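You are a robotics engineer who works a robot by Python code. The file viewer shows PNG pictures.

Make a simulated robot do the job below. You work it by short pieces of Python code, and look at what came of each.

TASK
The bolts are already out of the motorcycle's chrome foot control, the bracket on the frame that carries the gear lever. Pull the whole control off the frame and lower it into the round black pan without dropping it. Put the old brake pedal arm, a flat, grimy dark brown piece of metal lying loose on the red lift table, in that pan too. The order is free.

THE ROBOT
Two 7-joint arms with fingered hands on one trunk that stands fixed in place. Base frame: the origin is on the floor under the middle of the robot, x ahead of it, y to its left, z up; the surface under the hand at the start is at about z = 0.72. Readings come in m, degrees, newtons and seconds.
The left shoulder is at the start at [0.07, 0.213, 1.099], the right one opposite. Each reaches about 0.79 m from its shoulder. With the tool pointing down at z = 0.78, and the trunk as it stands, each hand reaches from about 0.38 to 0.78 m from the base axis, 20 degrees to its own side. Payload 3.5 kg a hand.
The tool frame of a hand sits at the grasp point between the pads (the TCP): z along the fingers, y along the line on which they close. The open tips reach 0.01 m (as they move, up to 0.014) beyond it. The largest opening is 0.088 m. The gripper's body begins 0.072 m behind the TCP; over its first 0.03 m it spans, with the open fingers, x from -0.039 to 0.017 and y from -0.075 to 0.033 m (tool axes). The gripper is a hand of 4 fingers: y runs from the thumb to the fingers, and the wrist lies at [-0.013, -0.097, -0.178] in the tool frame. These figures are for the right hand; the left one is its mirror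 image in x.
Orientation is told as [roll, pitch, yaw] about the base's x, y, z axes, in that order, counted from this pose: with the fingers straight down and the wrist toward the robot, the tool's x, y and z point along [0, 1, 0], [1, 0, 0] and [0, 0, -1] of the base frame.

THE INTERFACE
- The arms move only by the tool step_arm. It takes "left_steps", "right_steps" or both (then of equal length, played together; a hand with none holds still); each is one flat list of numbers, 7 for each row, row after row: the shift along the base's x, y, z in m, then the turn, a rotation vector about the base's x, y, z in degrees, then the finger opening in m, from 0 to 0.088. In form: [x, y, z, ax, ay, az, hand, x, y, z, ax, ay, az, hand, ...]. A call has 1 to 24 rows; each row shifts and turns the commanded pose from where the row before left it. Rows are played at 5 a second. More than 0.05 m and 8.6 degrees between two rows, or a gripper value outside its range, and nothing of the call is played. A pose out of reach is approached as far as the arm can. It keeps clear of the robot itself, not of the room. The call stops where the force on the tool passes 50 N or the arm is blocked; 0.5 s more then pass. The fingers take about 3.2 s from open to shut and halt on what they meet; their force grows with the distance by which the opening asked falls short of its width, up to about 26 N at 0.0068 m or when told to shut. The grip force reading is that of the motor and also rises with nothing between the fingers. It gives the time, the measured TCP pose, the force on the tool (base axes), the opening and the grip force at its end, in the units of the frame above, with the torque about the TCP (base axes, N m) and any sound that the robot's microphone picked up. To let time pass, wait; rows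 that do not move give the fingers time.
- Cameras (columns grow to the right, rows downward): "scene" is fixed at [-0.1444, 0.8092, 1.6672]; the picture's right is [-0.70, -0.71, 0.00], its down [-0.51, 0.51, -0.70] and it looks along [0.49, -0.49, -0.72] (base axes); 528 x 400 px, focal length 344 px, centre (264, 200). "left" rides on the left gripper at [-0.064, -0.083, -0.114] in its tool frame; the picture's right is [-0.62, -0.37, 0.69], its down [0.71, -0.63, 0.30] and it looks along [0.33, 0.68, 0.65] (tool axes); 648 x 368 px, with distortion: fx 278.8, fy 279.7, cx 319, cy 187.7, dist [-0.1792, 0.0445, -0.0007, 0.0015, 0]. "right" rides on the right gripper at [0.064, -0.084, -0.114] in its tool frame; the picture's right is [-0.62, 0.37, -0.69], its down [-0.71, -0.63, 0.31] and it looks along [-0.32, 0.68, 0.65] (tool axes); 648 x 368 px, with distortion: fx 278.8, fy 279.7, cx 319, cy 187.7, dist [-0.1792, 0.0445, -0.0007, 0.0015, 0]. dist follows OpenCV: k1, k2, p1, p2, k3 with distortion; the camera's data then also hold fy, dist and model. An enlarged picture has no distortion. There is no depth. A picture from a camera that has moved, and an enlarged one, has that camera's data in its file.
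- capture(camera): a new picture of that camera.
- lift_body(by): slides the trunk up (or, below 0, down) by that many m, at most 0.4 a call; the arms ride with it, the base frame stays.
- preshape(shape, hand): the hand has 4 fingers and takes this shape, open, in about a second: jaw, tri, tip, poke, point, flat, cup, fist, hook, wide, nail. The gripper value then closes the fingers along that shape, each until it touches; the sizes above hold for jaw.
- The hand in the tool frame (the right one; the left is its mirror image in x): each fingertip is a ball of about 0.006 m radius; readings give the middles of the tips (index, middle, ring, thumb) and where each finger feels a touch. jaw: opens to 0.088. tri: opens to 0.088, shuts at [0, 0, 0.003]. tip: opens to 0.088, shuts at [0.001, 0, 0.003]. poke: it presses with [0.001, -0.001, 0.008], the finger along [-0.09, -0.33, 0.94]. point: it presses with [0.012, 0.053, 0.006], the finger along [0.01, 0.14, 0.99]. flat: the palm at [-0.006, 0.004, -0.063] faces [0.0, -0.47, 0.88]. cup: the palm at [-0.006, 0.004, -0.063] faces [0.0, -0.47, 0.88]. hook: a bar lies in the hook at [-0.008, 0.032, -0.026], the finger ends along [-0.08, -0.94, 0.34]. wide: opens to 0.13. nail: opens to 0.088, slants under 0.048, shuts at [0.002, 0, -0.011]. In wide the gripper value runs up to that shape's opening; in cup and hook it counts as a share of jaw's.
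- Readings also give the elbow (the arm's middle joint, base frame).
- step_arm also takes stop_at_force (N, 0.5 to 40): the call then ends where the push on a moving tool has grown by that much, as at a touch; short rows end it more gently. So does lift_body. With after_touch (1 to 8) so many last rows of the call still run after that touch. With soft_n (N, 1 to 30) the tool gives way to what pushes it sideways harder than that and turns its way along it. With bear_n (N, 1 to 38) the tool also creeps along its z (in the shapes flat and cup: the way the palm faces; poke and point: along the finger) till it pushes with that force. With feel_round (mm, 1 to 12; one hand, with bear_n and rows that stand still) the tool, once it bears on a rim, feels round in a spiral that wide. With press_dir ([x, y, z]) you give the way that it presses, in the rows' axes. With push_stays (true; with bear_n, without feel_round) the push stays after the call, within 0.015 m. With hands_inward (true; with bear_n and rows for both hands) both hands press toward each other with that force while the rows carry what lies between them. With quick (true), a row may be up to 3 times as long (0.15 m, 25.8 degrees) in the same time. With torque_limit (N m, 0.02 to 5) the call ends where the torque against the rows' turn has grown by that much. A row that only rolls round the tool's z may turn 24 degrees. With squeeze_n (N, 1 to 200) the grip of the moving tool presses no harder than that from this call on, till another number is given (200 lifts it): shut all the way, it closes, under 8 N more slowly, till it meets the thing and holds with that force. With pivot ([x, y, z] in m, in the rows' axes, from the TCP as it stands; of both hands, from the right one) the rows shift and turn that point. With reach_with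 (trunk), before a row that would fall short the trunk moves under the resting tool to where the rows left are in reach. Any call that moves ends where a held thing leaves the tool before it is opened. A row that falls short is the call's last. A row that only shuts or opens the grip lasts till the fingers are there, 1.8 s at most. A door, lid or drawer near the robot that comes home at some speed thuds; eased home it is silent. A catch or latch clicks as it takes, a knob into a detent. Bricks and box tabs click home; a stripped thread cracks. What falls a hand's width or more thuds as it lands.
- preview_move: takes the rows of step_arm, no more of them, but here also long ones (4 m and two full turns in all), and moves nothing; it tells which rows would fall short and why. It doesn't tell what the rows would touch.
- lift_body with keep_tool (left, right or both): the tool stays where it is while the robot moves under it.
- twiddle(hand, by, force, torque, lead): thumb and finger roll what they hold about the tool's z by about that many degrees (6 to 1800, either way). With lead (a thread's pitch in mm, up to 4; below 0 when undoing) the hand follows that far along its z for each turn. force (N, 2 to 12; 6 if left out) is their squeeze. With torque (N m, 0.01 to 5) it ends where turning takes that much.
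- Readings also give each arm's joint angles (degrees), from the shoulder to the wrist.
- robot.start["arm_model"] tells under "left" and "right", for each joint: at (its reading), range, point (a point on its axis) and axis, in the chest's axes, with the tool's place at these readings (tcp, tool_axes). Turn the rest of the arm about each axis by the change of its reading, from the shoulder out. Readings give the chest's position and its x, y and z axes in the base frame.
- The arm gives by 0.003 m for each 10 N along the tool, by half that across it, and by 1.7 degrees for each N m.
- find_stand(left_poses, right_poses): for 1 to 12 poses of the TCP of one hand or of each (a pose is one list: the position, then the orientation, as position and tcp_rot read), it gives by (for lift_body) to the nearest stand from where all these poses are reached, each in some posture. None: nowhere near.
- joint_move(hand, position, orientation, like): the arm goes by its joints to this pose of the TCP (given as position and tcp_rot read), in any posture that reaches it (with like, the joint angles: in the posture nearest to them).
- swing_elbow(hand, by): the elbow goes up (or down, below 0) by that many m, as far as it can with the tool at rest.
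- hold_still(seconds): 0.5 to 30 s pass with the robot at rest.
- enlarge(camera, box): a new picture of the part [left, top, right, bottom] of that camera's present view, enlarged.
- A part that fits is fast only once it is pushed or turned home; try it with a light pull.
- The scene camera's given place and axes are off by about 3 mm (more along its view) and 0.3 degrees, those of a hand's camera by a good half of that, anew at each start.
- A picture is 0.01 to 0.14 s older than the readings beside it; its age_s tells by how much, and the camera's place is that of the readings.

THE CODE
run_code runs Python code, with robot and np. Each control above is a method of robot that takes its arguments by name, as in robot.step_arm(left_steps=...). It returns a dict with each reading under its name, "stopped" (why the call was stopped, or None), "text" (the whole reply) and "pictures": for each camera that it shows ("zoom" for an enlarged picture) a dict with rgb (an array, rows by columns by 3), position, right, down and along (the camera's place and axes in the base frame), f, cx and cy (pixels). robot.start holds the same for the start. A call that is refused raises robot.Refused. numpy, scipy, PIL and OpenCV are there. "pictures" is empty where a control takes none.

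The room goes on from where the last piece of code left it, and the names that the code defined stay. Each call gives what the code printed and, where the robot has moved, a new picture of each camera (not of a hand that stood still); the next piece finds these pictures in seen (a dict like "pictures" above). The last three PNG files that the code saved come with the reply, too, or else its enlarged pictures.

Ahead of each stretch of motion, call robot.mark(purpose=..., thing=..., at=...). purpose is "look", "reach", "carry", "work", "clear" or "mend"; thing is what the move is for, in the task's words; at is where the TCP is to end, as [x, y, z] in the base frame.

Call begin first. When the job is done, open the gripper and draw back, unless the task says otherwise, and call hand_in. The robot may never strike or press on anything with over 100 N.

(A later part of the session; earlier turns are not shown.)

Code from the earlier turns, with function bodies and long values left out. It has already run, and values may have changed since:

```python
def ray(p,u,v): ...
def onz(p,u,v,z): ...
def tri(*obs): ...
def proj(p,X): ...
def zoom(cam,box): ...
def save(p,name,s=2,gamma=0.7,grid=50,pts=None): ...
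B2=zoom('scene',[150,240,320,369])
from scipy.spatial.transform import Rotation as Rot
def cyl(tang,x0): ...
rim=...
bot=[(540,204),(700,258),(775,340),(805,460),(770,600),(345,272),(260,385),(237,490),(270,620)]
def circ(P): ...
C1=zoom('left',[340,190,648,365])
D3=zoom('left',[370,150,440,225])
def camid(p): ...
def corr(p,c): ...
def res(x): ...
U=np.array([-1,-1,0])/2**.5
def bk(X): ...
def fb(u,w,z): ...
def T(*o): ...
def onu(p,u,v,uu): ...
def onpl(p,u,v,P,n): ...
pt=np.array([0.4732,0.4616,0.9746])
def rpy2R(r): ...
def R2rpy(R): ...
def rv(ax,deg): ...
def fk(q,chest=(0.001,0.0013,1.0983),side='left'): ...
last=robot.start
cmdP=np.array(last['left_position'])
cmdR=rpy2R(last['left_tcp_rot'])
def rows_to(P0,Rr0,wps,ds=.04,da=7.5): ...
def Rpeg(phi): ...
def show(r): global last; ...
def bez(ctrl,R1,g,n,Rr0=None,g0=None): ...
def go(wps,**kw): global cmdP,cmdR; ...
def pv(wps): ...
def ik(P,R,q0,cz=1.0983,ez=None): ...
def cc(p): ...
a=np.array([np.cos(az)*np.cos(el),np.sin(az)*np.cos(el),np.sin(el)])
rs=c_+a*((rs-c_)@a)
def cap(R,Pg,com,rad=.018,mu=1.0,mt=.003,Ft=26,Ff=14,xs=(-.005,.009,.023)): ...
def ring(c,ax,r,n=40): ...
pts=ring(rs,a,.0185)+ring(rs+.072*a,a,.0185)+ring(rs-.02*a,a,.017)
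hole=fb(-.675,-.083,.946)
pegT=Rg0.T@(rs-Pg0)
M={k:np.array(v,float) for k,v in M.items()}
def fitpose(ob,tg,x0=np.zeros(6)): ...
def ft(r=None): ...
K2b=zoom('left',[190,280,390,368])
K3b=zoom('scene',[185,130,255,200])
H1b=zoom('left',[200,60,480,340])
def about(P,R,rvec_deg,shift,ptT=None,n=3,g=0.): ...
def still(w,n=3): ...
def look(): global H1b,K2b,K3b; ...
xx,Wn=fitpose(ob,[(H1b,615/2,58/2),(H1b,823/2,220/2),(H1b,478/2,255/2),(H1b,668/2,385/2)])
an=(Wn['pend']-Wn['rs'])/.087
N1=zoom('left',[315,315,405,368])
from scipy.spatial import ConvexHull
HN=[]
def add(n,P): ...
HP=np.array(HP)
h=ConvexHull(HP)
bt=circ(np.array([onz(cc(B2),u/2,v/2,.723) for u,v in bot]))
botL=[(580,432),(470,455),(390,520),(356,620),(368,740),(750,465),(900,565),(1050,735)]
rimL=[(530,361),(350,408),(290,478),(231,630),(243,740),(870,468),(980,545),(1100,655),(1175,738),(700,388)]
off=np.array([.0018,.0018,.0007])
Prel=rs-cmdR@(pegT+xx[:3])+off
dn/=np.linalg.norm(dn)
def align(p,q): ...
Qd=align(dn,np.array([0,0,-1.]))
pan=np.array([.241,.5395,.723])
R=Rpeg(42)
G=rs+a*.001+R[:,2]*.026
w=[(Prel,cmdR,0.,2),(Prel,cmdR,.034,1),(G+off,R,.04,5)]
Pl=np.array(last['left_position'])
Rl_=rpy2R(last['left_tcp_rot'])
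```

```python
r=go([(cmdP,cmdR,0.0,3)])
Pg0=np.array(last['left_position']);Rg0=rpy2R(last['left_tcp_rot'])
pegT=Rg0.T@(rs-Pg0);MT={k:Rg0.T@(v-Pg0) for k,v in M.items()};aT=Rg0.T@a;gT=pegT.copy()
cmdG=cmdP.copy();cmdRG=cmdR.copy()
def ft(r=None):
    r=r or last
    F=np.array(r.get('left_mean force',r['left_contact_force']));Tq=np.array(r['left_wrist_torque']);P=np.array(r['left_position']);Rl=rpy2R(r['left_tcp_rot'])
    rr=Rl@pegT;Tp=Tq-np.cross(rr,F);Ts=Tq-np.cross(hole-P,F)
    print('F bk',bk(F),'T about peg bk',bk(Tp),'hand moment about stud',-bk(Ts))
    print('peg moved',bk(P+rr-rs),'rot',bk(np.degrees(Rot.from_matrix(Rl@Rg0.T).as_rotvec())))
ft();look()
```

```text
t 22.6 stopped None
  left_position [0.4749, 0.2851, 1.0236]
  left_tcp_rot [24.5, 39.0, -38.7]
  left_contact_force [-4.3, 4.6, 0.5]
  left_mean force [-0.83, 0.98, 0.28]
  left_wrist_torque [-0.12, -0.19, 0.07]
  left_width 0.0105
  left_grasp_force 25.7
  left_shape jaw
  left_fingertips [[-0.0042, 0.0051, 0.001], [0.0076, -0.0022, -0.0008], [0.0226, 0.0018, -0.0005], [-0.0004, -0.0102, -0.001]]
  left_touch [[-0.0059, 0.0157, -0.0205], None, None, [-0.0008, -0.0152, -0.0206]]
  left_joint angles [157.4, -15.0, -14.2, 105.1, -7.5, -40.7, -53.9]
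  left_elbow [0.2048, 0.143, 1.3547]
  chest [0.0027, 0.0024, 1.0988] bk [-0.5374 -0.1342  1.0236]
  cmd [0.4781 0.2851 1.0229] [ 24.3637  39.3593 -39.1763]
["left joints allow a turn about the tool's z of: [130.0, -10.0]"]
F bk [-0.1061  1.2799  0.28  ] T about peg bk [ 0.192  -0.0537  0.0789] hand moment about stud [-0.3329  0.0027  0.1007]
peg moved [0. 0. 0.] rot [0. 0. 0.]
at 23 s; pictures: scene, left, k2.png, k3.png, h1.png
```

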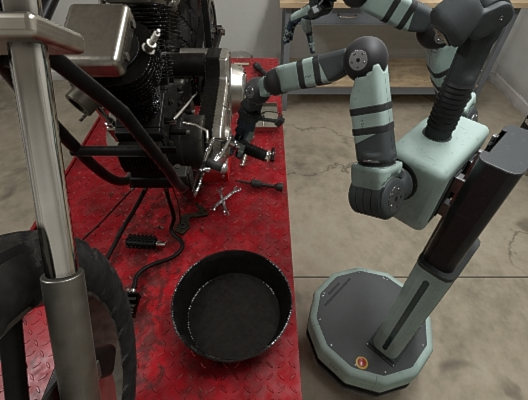

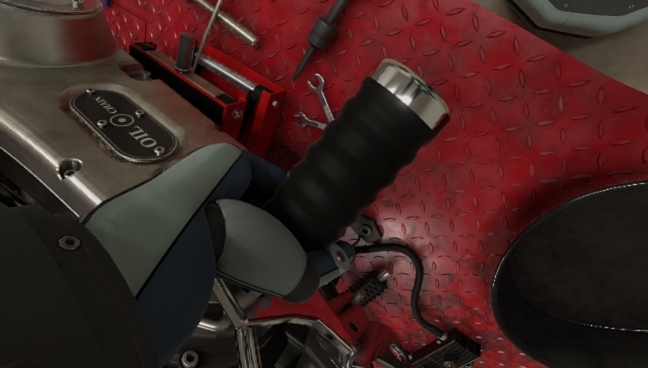

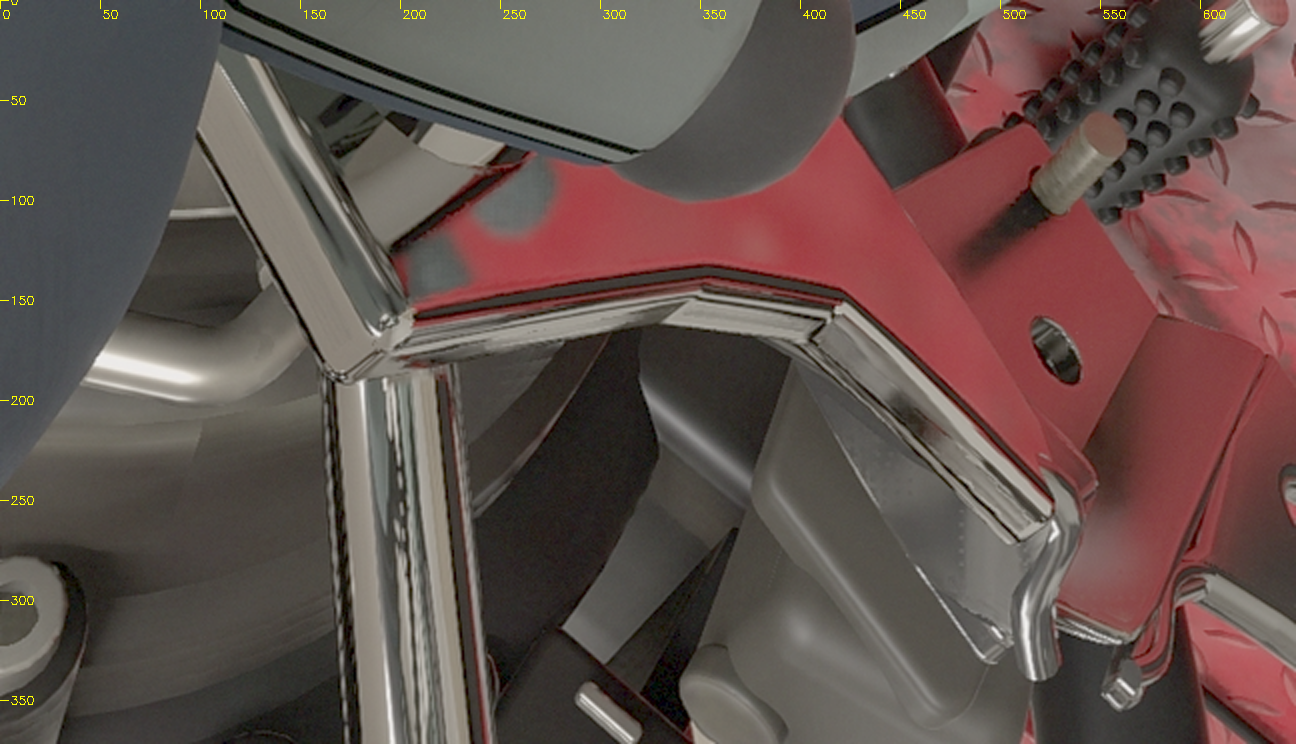

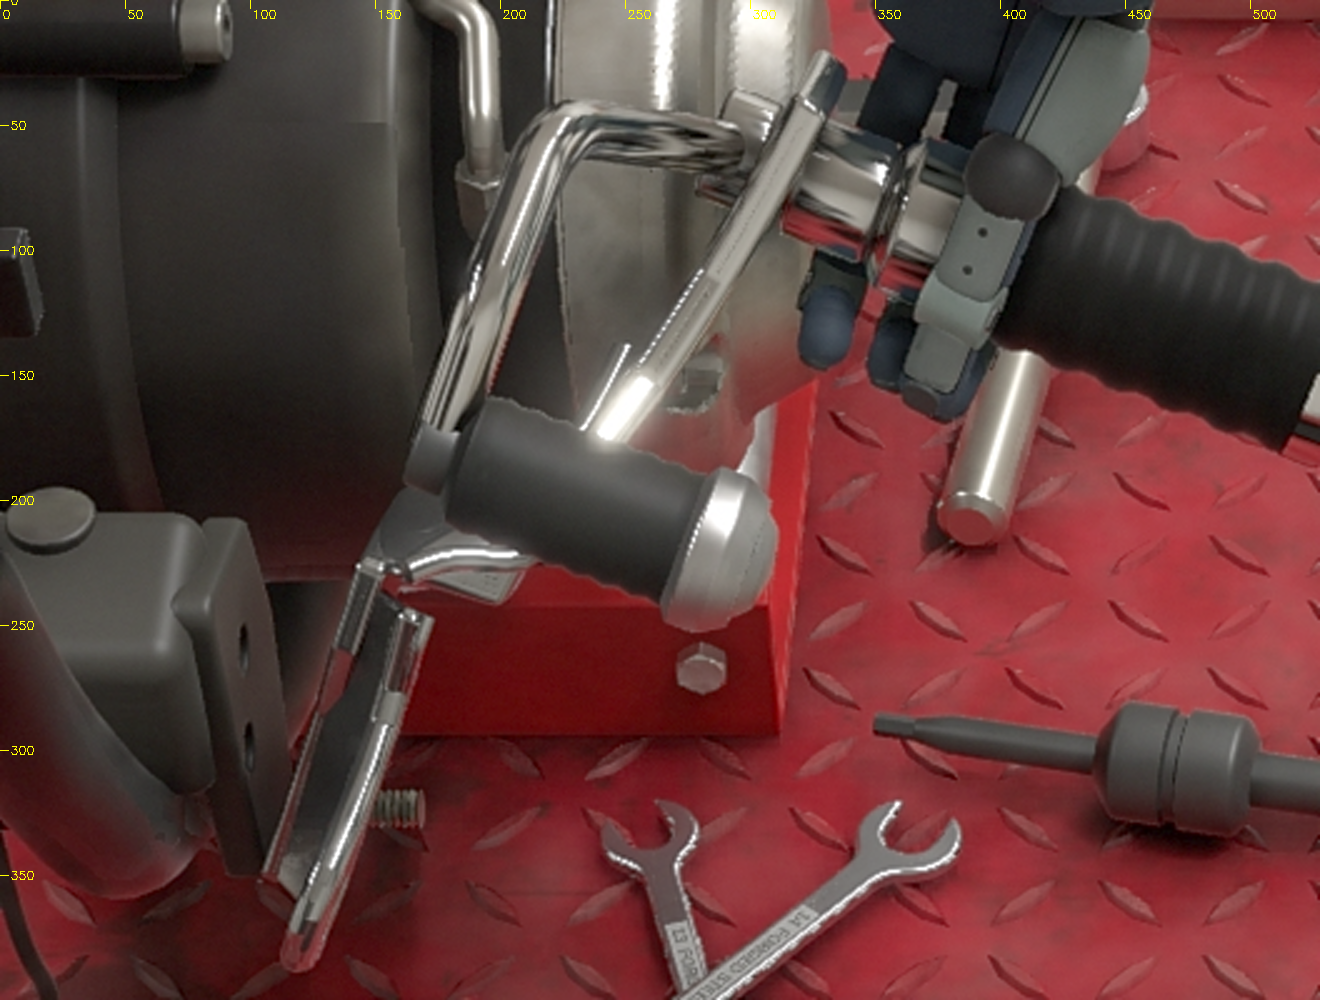

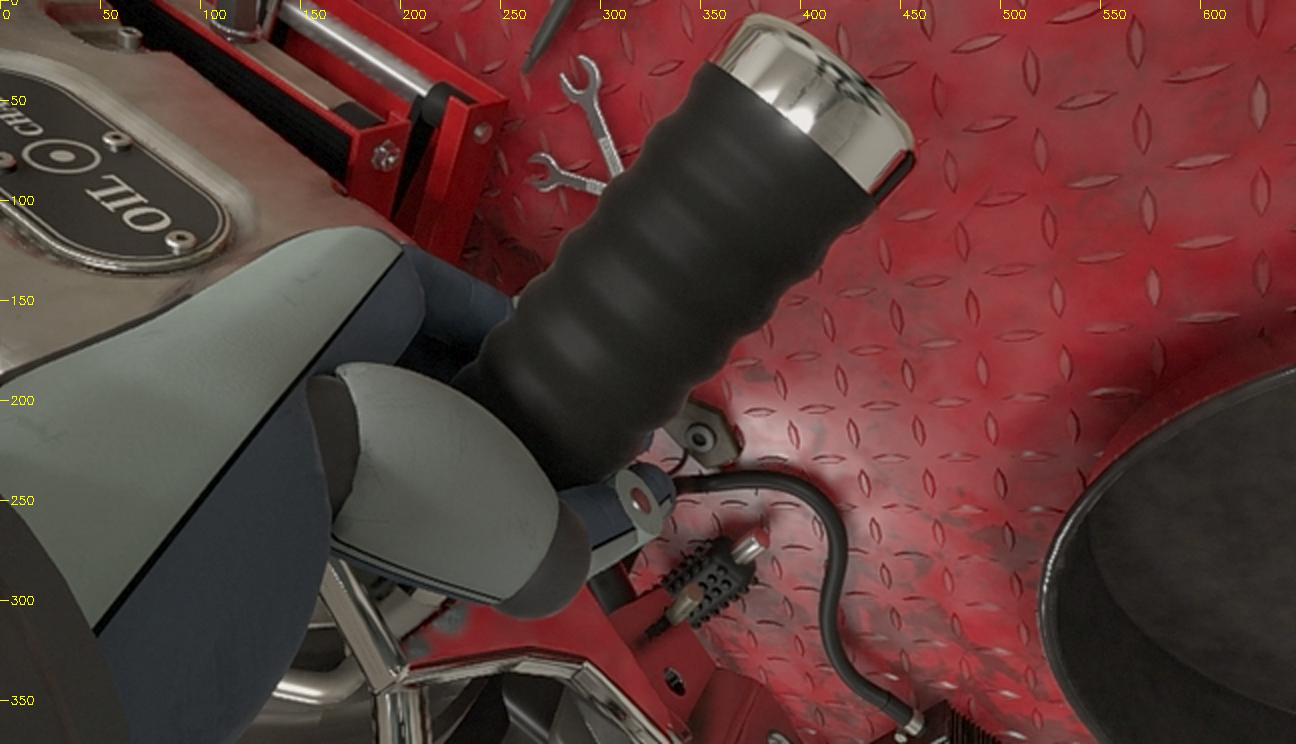

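```python
robot.mark(purpose='work',thing='chrome foot control',at=[float(v) for v in cmdP+fb(.06,0,.01)])
w=about(cmdP,cmdR,fb(-1.5,-3.5,4.),fb(.002,.002,.010),n=4)
r=go(still(w),stop_at_force=25);ft();look()
```

```text
t 24.2 stopped None
  left_position [0.4743, 0.2882, 1.0272]
  left_tcp_rot [28.4, 40.5, -32.9]
  left_contact_force [3.6, 7.6, -16.6]
  left_mean force [4.09, 7.56, -15.19]
  left_wrist_torque [-0.06, 0.07, 0.06]
  left_width 0.0091
  left_grasp_force 26.3
  left_shape jaw
  left_fingertips [[-0.0055, 0.0079, 0.0022], [0.0086, -0.0021, -0.0009], [0.0226, 0.0018, -0.0005], [0.0007, -0.0081, 0.0003]]
  left_touch [[-0.0066, 0.018, -0.0208], [0.0114, 0.0148, -0.02], [0.0261, 0.0152, -0.0238], [0.0005, -0.014, -0.0191]]
  left_joint angles [158.9, -13.9, -8.7, 105.7, 3.0, -41.3, -54.5]
  left_elbow [0.2012, 0.1454, 1.3588]
  chest [0.0052, 0.0051, 1.0993] bk [-0.5392 -0.1316  1.0272]
  cmd [0.4743 0.2856 1.0339] [ 29.1768  40.2701 -32.0918]
["left joints allow a turn about the tool's z of: [110.0, -10.0]"]
F bk [ -8.2378   2.4537 -15.19  ] T about peg bk [ 0.2495  0.0835 -0.0805] hand moment about stud [ 0.546   1.3024 -0.127 ]
peg moved [-0.0021  0.0016  0.0026] rot [-1.9597 -2.7204  3.3045]
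at 24 s; pictures: scene, left, k2.png, k3.png, h1.png
```

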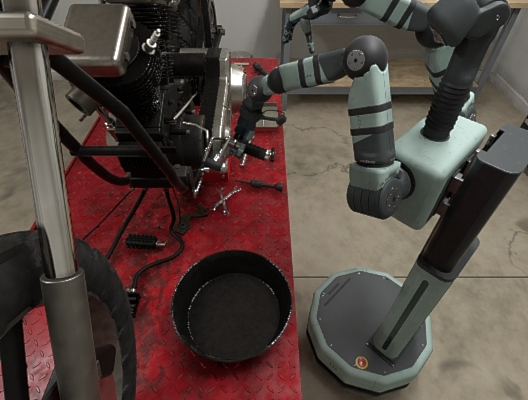

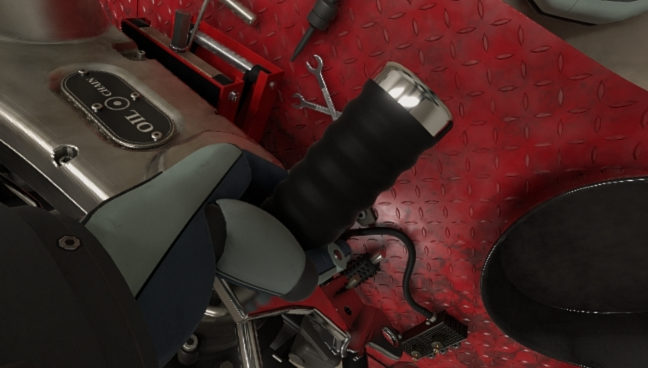

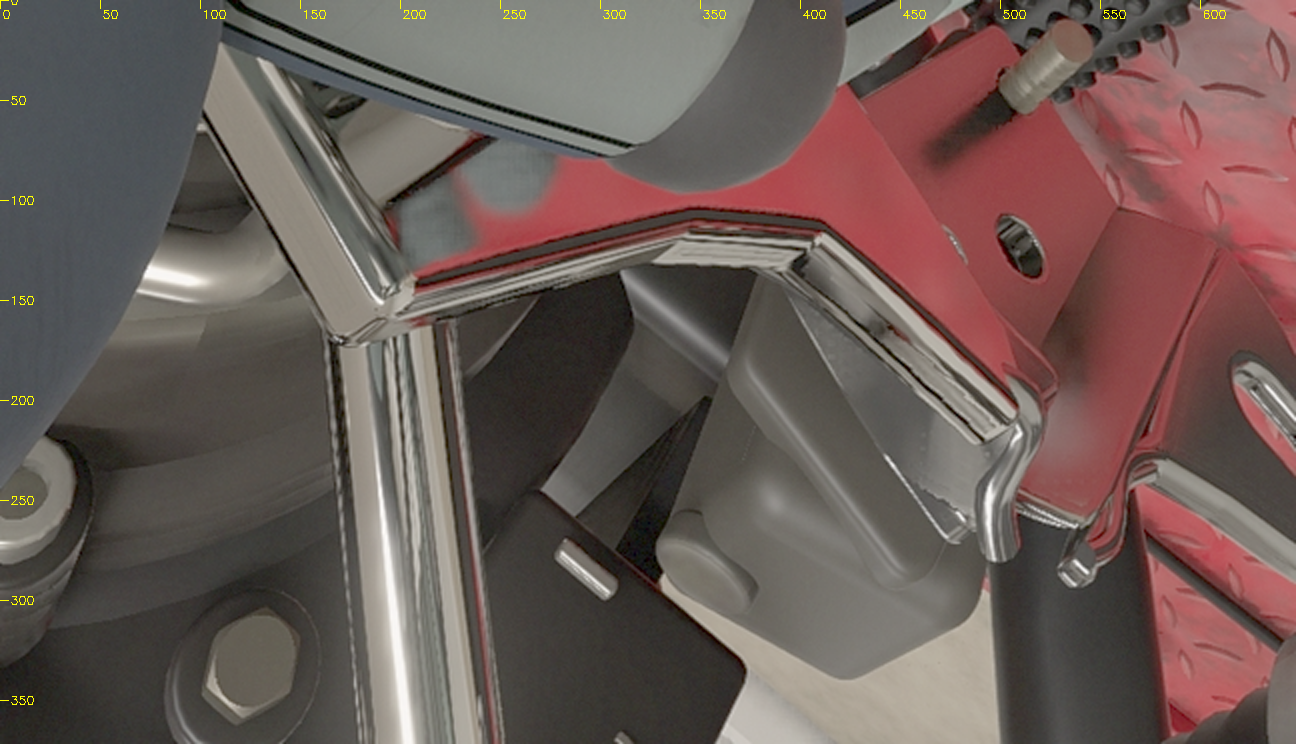

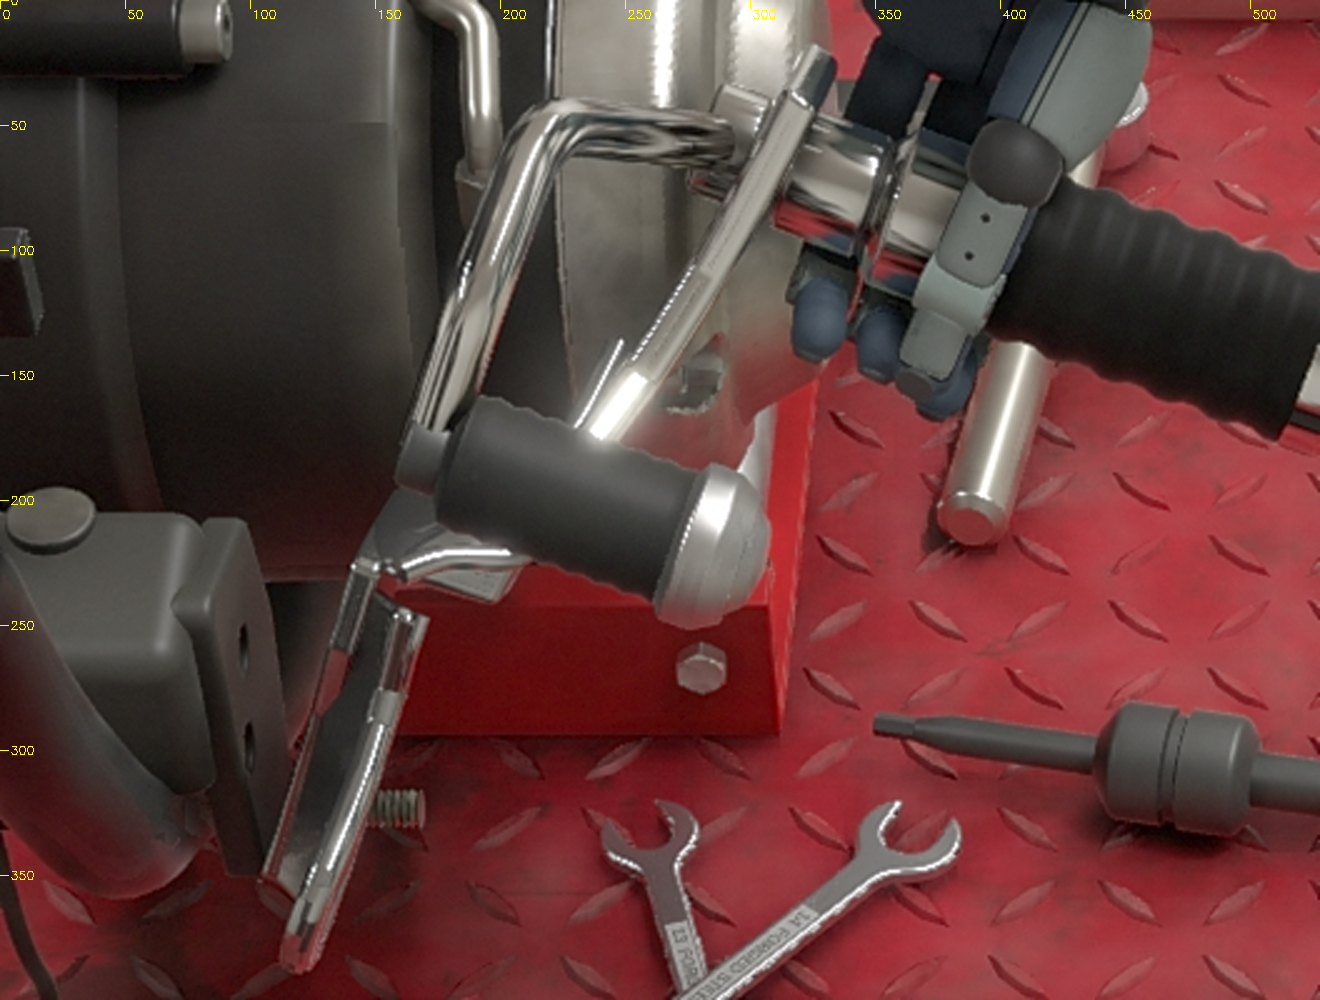

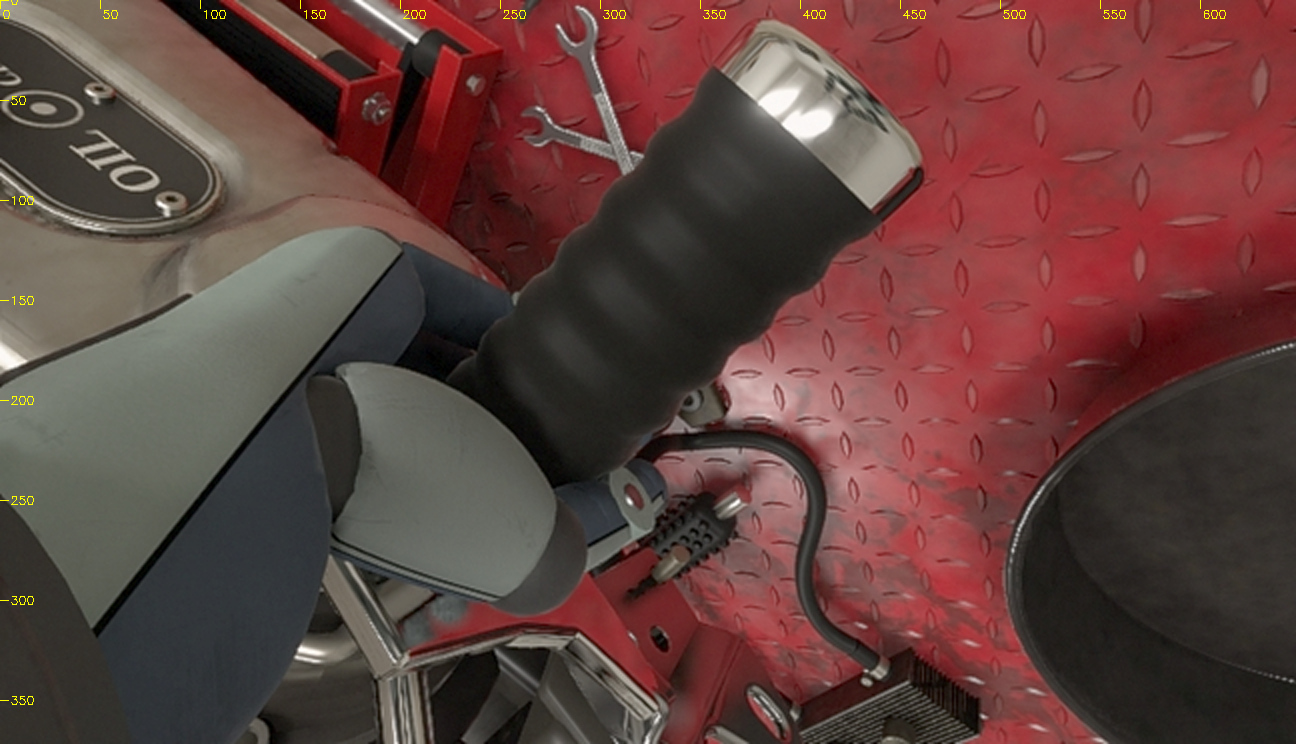

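```python
w=about(cmdP,cmdR,fb(-.5,-3.5,2.),fb(.008,0,.002),n=4)
r=go(still(w),stop_at_force=20);ft();look()
```

```text
t 25.8 stopped None
  left_position [0.4711, 0.288, 1.0273]
  left_tcp_rot [32.5, 40.5, -27.9]
  left_contact_force [13.3, 17.0, -22.5]
  left_mean force [13.26, 17.04, -21.39]
  left_wrist_torque [-0.19, 0.38, 0.18]
  left_width 0.0092
  left_grasp_force 25.8
  left_shape jaw
  left_fingertips [[-0.0055, 0.0079, 0.0022], [0.0089, 0.0004, 0.0], [0.0226, 0.0018, -0.0005], [0.002, -0.0079, -0.0012]]
  left_touch [[-0.0057, 0.0179, -0.0219], [0.0114, 0.0156, -0.0193], [0.0267, 0.0164, -0.0228], [0.0011, -0.014, -0.0202]]
  left_joint angles [160.4, -12.1, -2.1, 107.4, 14.0, -39.7, -55.2]
  left_elbow [0.1927, 0.15, 1.3604]
  chest [0.0088, 0.007, 1.0988] bk [-0.5368 -0.1295  1.0273]
  cmd [0.4685 0.2804 1.0366] [ 33.7586  39.8235 -27.1422]
["left joints allow a turn about the tool's z of: [120.0, -20.0]"]
F bk [-21.4253   2.6729 -21.39  ] T about peg bk [ 0.2533  0.2481 -0.2276] hand moment about stud [ 0.9111  0.8119 -0.8062]
peg moved [0.0004 0.0031 0.0019] rot [-2.714  -5.7199  5.6734]
at 26 s; pictures: scene, left, k2.png, k3.png, h1.png
```

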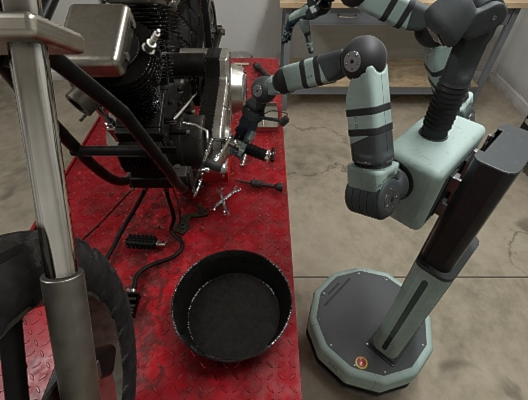

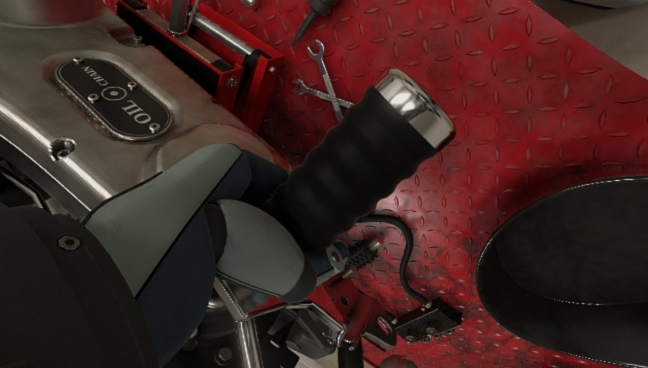

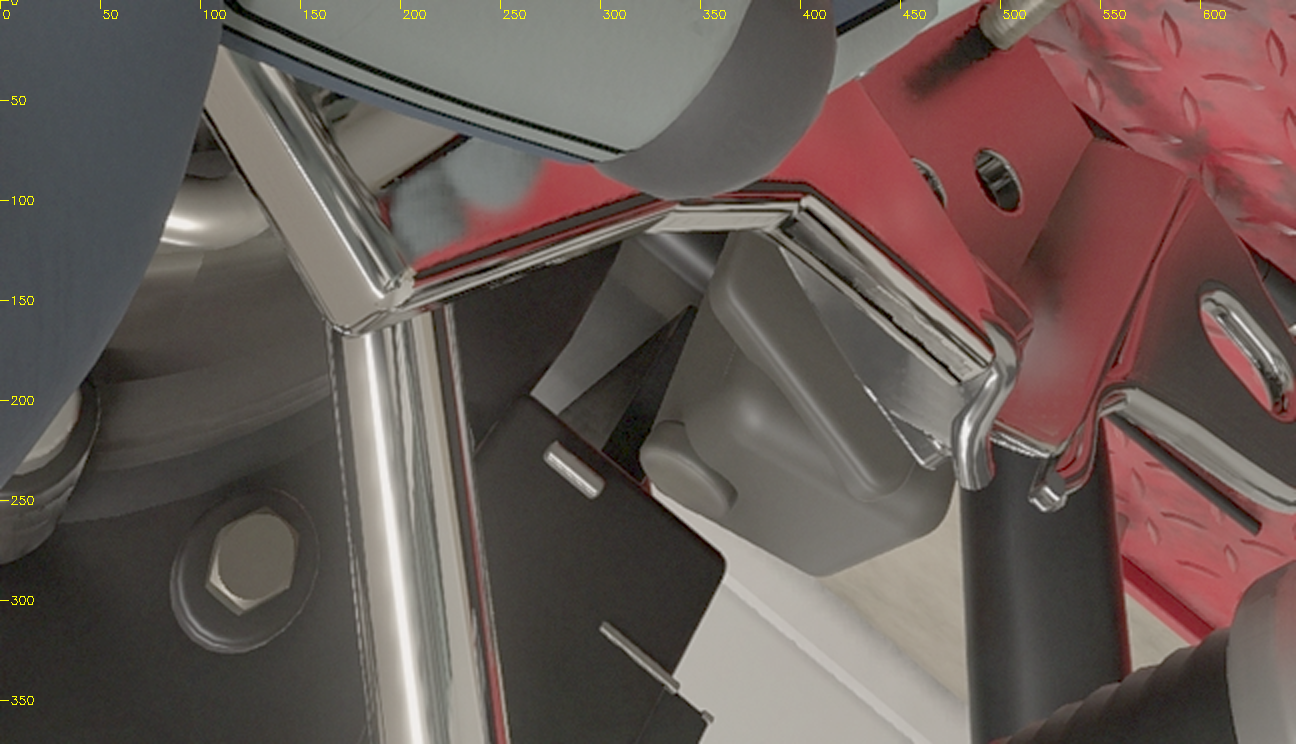

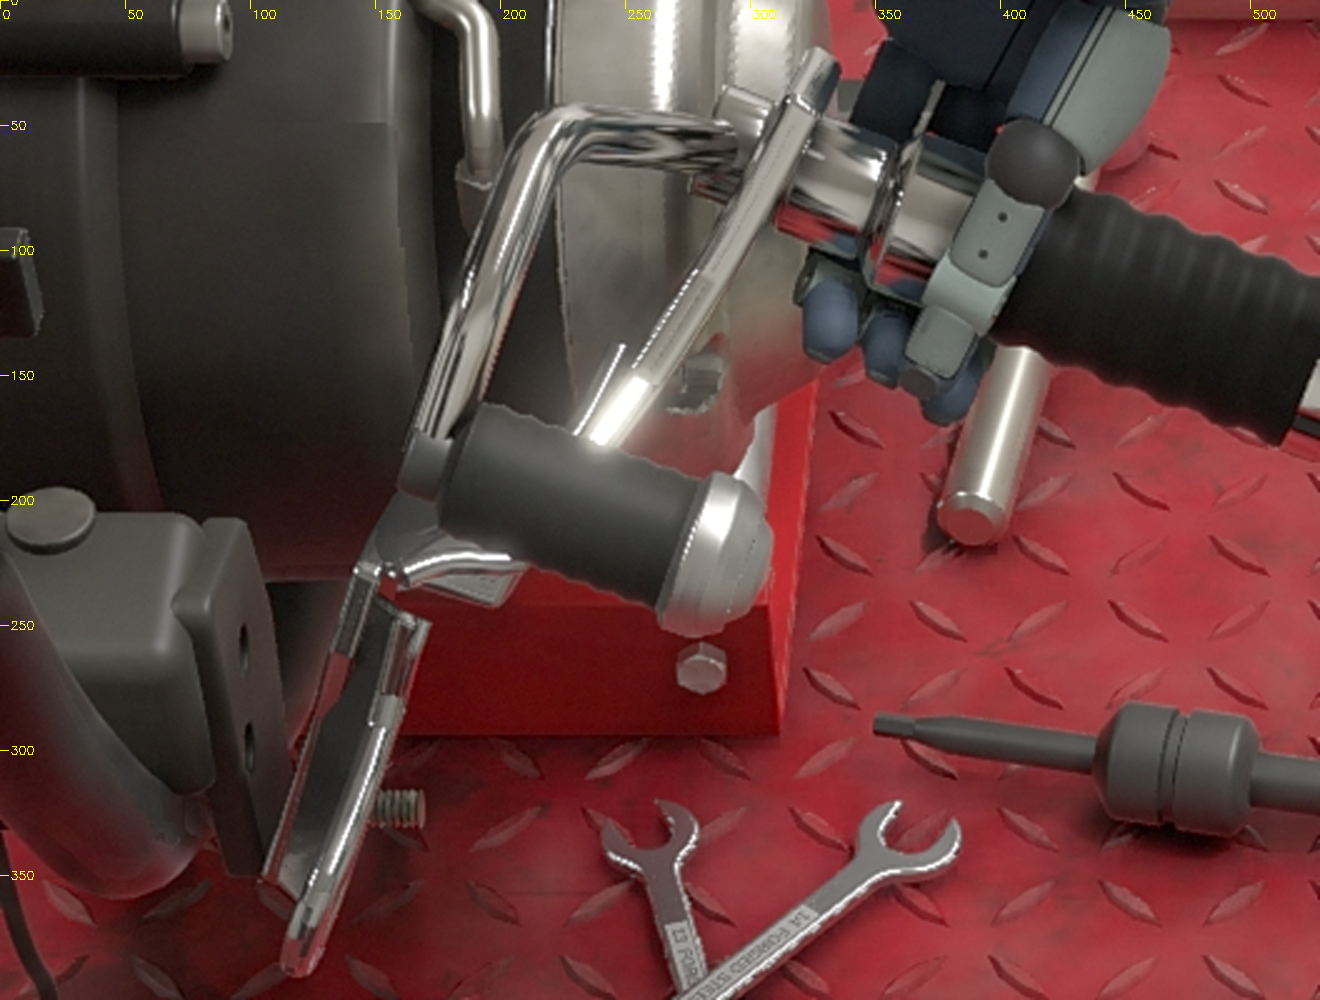

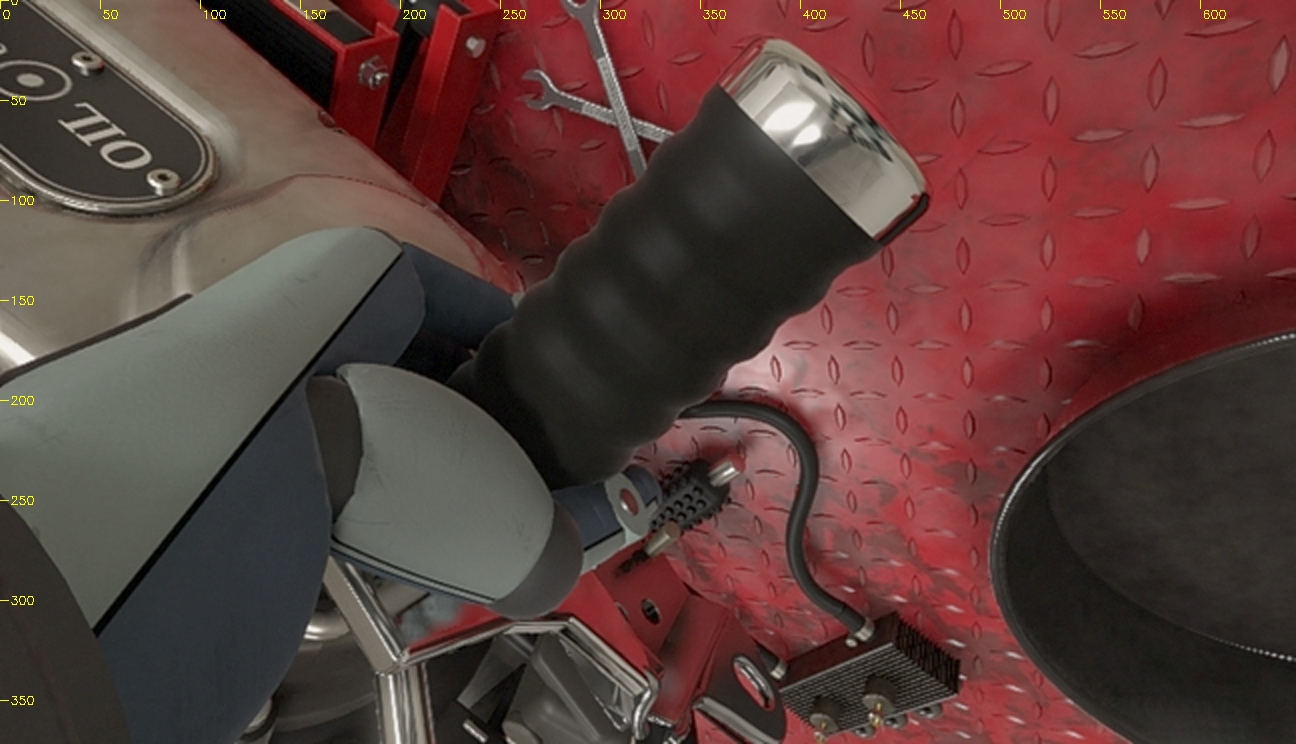

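```python
def abouthole(P,R,rvec,shift,n,c=None):
    c=hole if c is None else c;out=[]
    for i in range(1,n+1):
        Q=Rot.from_rotvec(np.radians(np.array(rvec))*i/n).as_matrix()
        out.append((c+Q@(P-c)+np.array(shift)*i/n,Q@R,0.,1))
    return out
w=abouthole(cmdP,cmdR,fb(2.8,2.8,1.4),fb(-.011,.001,-.003),3)
r=go(w);ft()
w=abouthole(cmdP,cmdR,fb(4.5,5,2.5),fb(0,.001,0),5)
r=go(still(w),stop_at_force=10);ft();look()
```

```text
t 27.0 stopped None
  left_position [0.4762, 0.2928, 1.0368]
  left_tcp_rot [28.8, 38.5, -29.2]
  left_contact_force [0.5, 2.8, -13.4]
  left_wrist_torque [0.02, 0.06, 0.01]
  left_width 0.0092
  left_grasp_force 25.6
  left_shape jaw
  left_fingertips [[-0.0048, 0.007, 0.0017], [0.0091, -0.0012, 0.0002], [0.0232, 0.0015, -0.0014], [0.0003, -0.0079, -0.0016]]
  left_touch [[-0.0072, 0.0185, -0.023], [0.011, 0.0159, -0.0182], [0.026, 0.0153, -0.0245], [-0.001, -0.0144, -0.0205]]
  left_joint angles [159.5, -8.5, -4.0, 104.2, 12.7, -41.7, -56.4]
  left_elbow [0.2, 0.1702, 1.3635]
  chest [0.0034, 0.002, 1.0996] bk [-0.5438 -0.1297  1.0368]
  cmd [0.4789 0.2939 1.0429] [ 29.26    37.9723 -28.5677]
["left joints allow a turn about the tool's z of: [110.0, -30.0]"]
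F bk [ -2.3335   1.6263 -13.4   ] T about peg bk [ 0.1767  0.0866 -0.0235] hand moment about stud [0.5345 1.5184 0.0945]
peg moved [-0.0076  0.0035  0.0127] rot [-0.1523 -3.3888  6.8057]
t 28.8 stopped None
  left_position [0.4827, 0.3026, 1.0571]
  left_tcp_rot [21.6, 35.0, -30.6]
  left_contact_force [-0.7, 1.8, -12.3]
  left_mean force [-1.0, 1.41, -12.18]
  left_wrist_torque [0.05, 0.06, 0.19]
  left_width 0.0096
  left_grasp_force 26.1
  left_shape jaw
  left_fingertips [[-0.0047, 0.0063, 0.0004], [0.0093, -0.002, -0.0015], [0.0234, -0.0001, -0.001], [-0.0016, -0.0071, -0.0013]]
  left_touch [[-0.0073, 0.0186, -0.0249], [0.011, 0.0138, -0.0185], [0.0263, 0.0138, -0.022], [-0.0012, -0.0142, -0.0217]]
  left_joint angles [160.1, -2.8, -5.7, 98.6, 11.1, -48.0, -56.4]
  left_elbow [0.1981, 0.202, 1.3664]
  chest [0.0029, 0.0019, 1.0996] bk [-0.5553 -0.1273  1.0571]
  cmd [0.4841 0.3045 1.0573] [ 21.7758  34.9628 -30.5189]
["left joints allow a turn about the tool's z of: [90.0, -50.0]"]
F bk [ -0.2899   1.7041 -12.18  ] T about peg bk [0.1122 0.0607 0.193 ] hand moment about stud [0.4286 1.4188 0.0011]
peg moved [-0.0215  0.0071  0.0351] rot [4.3554 1.5622 9.8412]
at 29 s; pictures: scene, right, left, k2.png, k3.png, h1.png
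```

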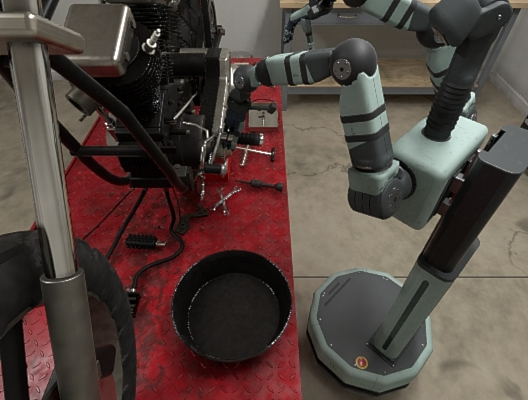

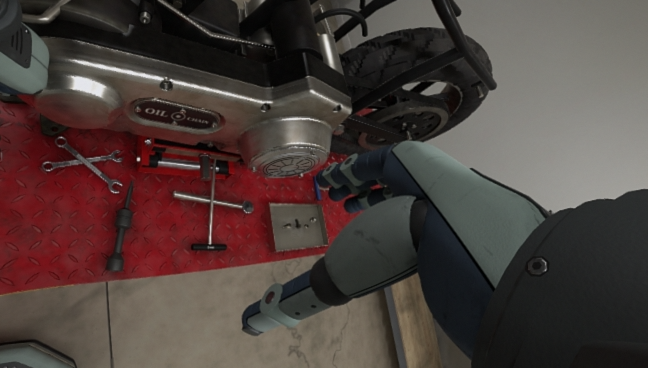

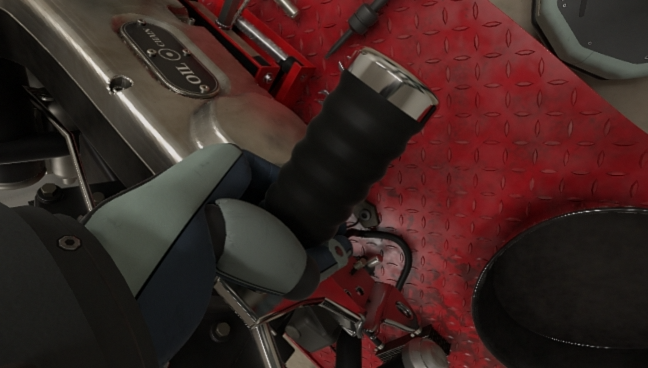

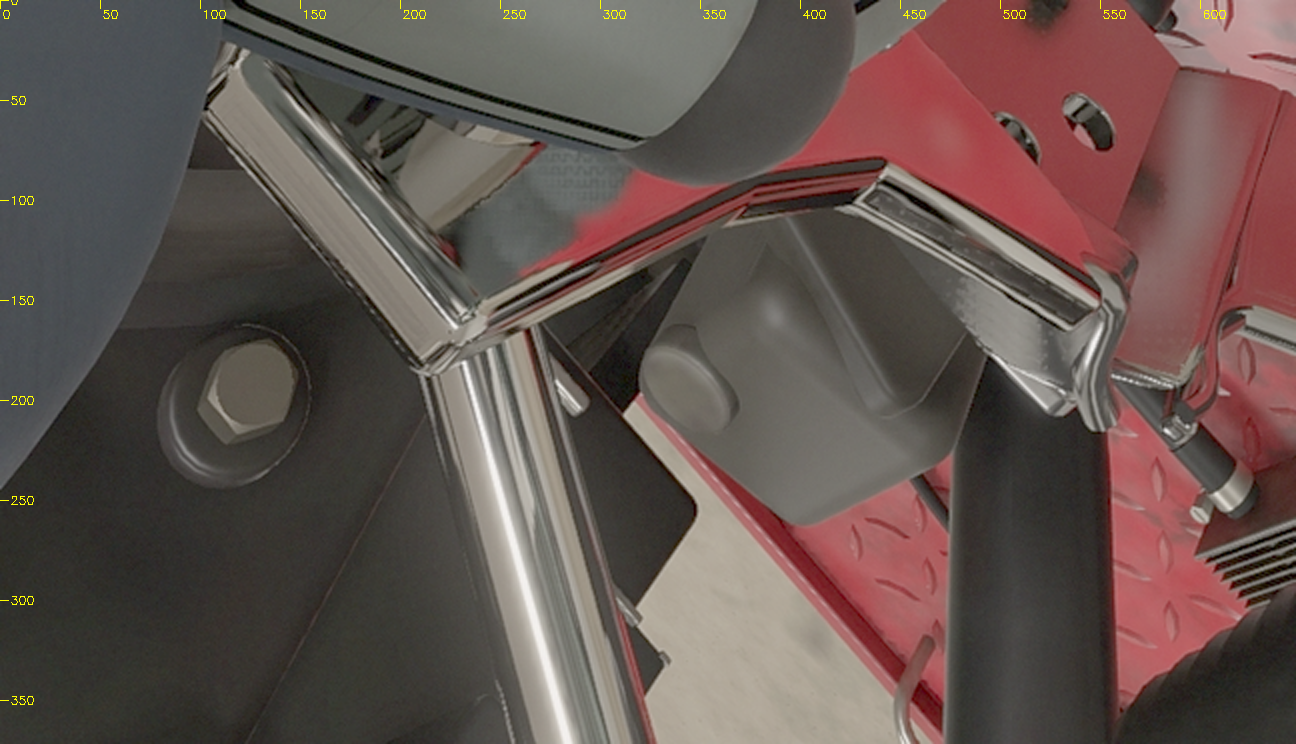

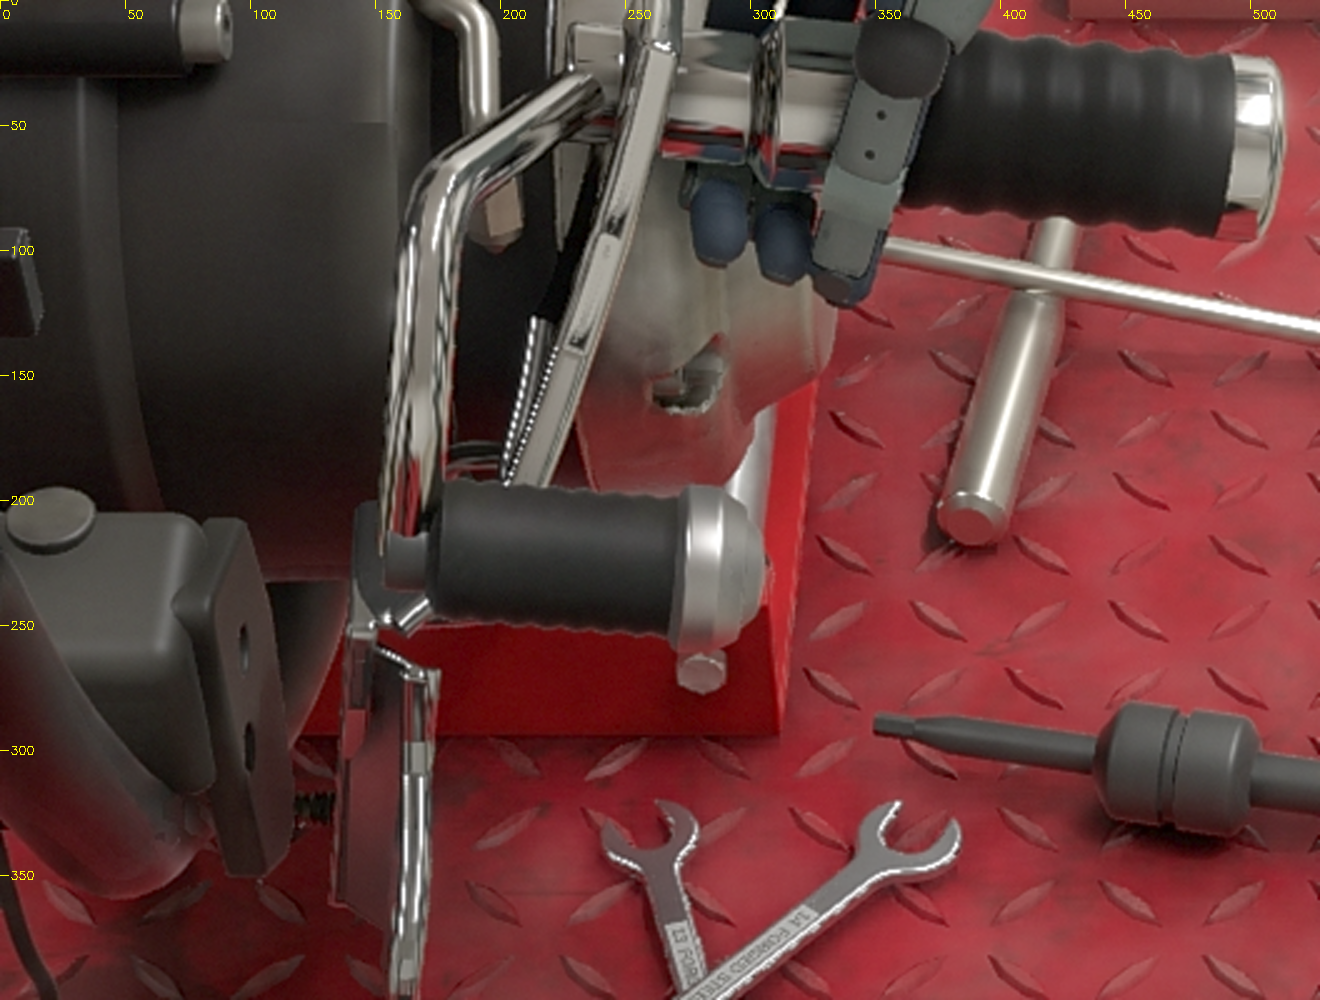

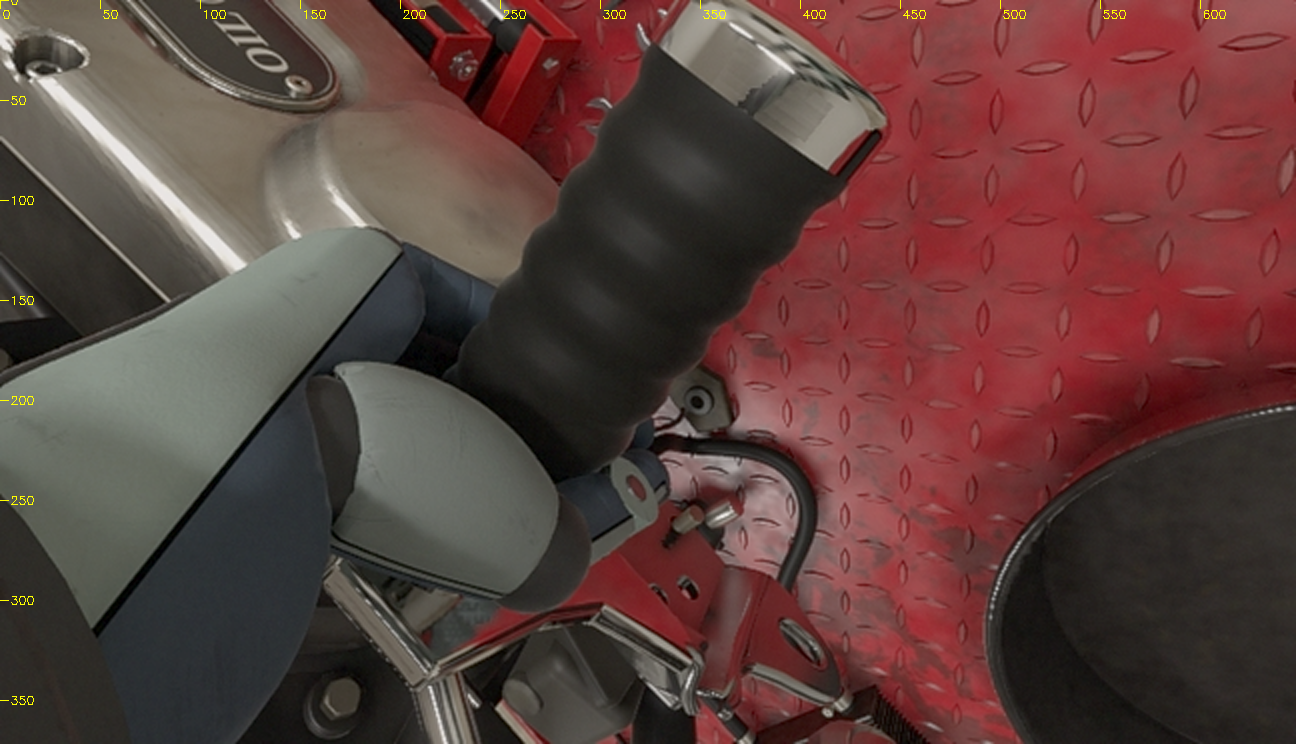

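```python
w=about(cmdP,cmdR,fb(-3.5,-2,0),fb(.022,0,0),n=4)
w+=about(w[-1][0],w[-1][1],fb(0,-2,0),fb(.03,.012,0),n=4)
pv(w)
r=go(still(w,2),stop_at_force=12);ft()
def look2(box=(180,110,300,220)):
    global K2b,K3b
    K2b=zoom('left',[200,200,500,368]);save(K2b,'k2.png',gamma=.5)
    K3b=zoom('scene',box);save(K3b,'k3.png',s=2.5)
look2()
```

```text
every row is in reach
left fingertips at the last pose, as now bent (base frame): [[0.438, 0.27, 1.054], [0.442, 0.281, 1.065], [0.453, 0.29, 1.069], [0.432, 0.276, 1.064]]
t 32.4 stopped None
  left_position [0.4376, 0.274, 1.0601]
  left_tcp_rot [27.6, 37.4, -26.9]
  left_contact_force [0.2, -0.1, -15.0]
  left_mean force [-0.06, -0.07, -14.1]
  left_wrist_torque [0.01, 0.16, 0.02]
  left_width 0.0067
  left_grasp_force 26.1
  left_shape jaw
  left_fingertips [[-0.0081, 0.0023, 0.0011], [0.0079, -0.0007, 0.0009], [0.0214, 0.0036, -0.0017], [0.0002, -0.003, -0.0016]]
  left_touch [[-0.0091, 0.0185, -0.0418], [0.0112, 0.0131, -0.0173], [0.0249, 0.0151, -0.0171], [0.0005, -0.0139, -0.026]]
  left_joint angles [168.2, -9.3, -1.0, 110.7, 12.9, -44.6, -52.0]
  left_elbow [0.1563, 0.1643, 1.3764]
  chest [0.0049, 0.0013, 1.1] bk [-0.5032 -0.1157  1.0601]
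  cmd [0.4389 0.2779 1.0589] [ 27.7402  37.2045 -26.9422]
["left joints allow a turn about the tool's z of: [120.0, -50.0]"]
F bk [  0.0919  -0.0071 -14.1   ] T about peg bk [0.1533 0.193  0.0217] hand moment about stud [ 0.5818  2.3271 -0.0182]
peg moved [0.0318 0.0176 0.0365] rot [ 1.0499 -2.7225  9.8803]
at 32 s; pictures: scene, left, k2.png, k3.png
```

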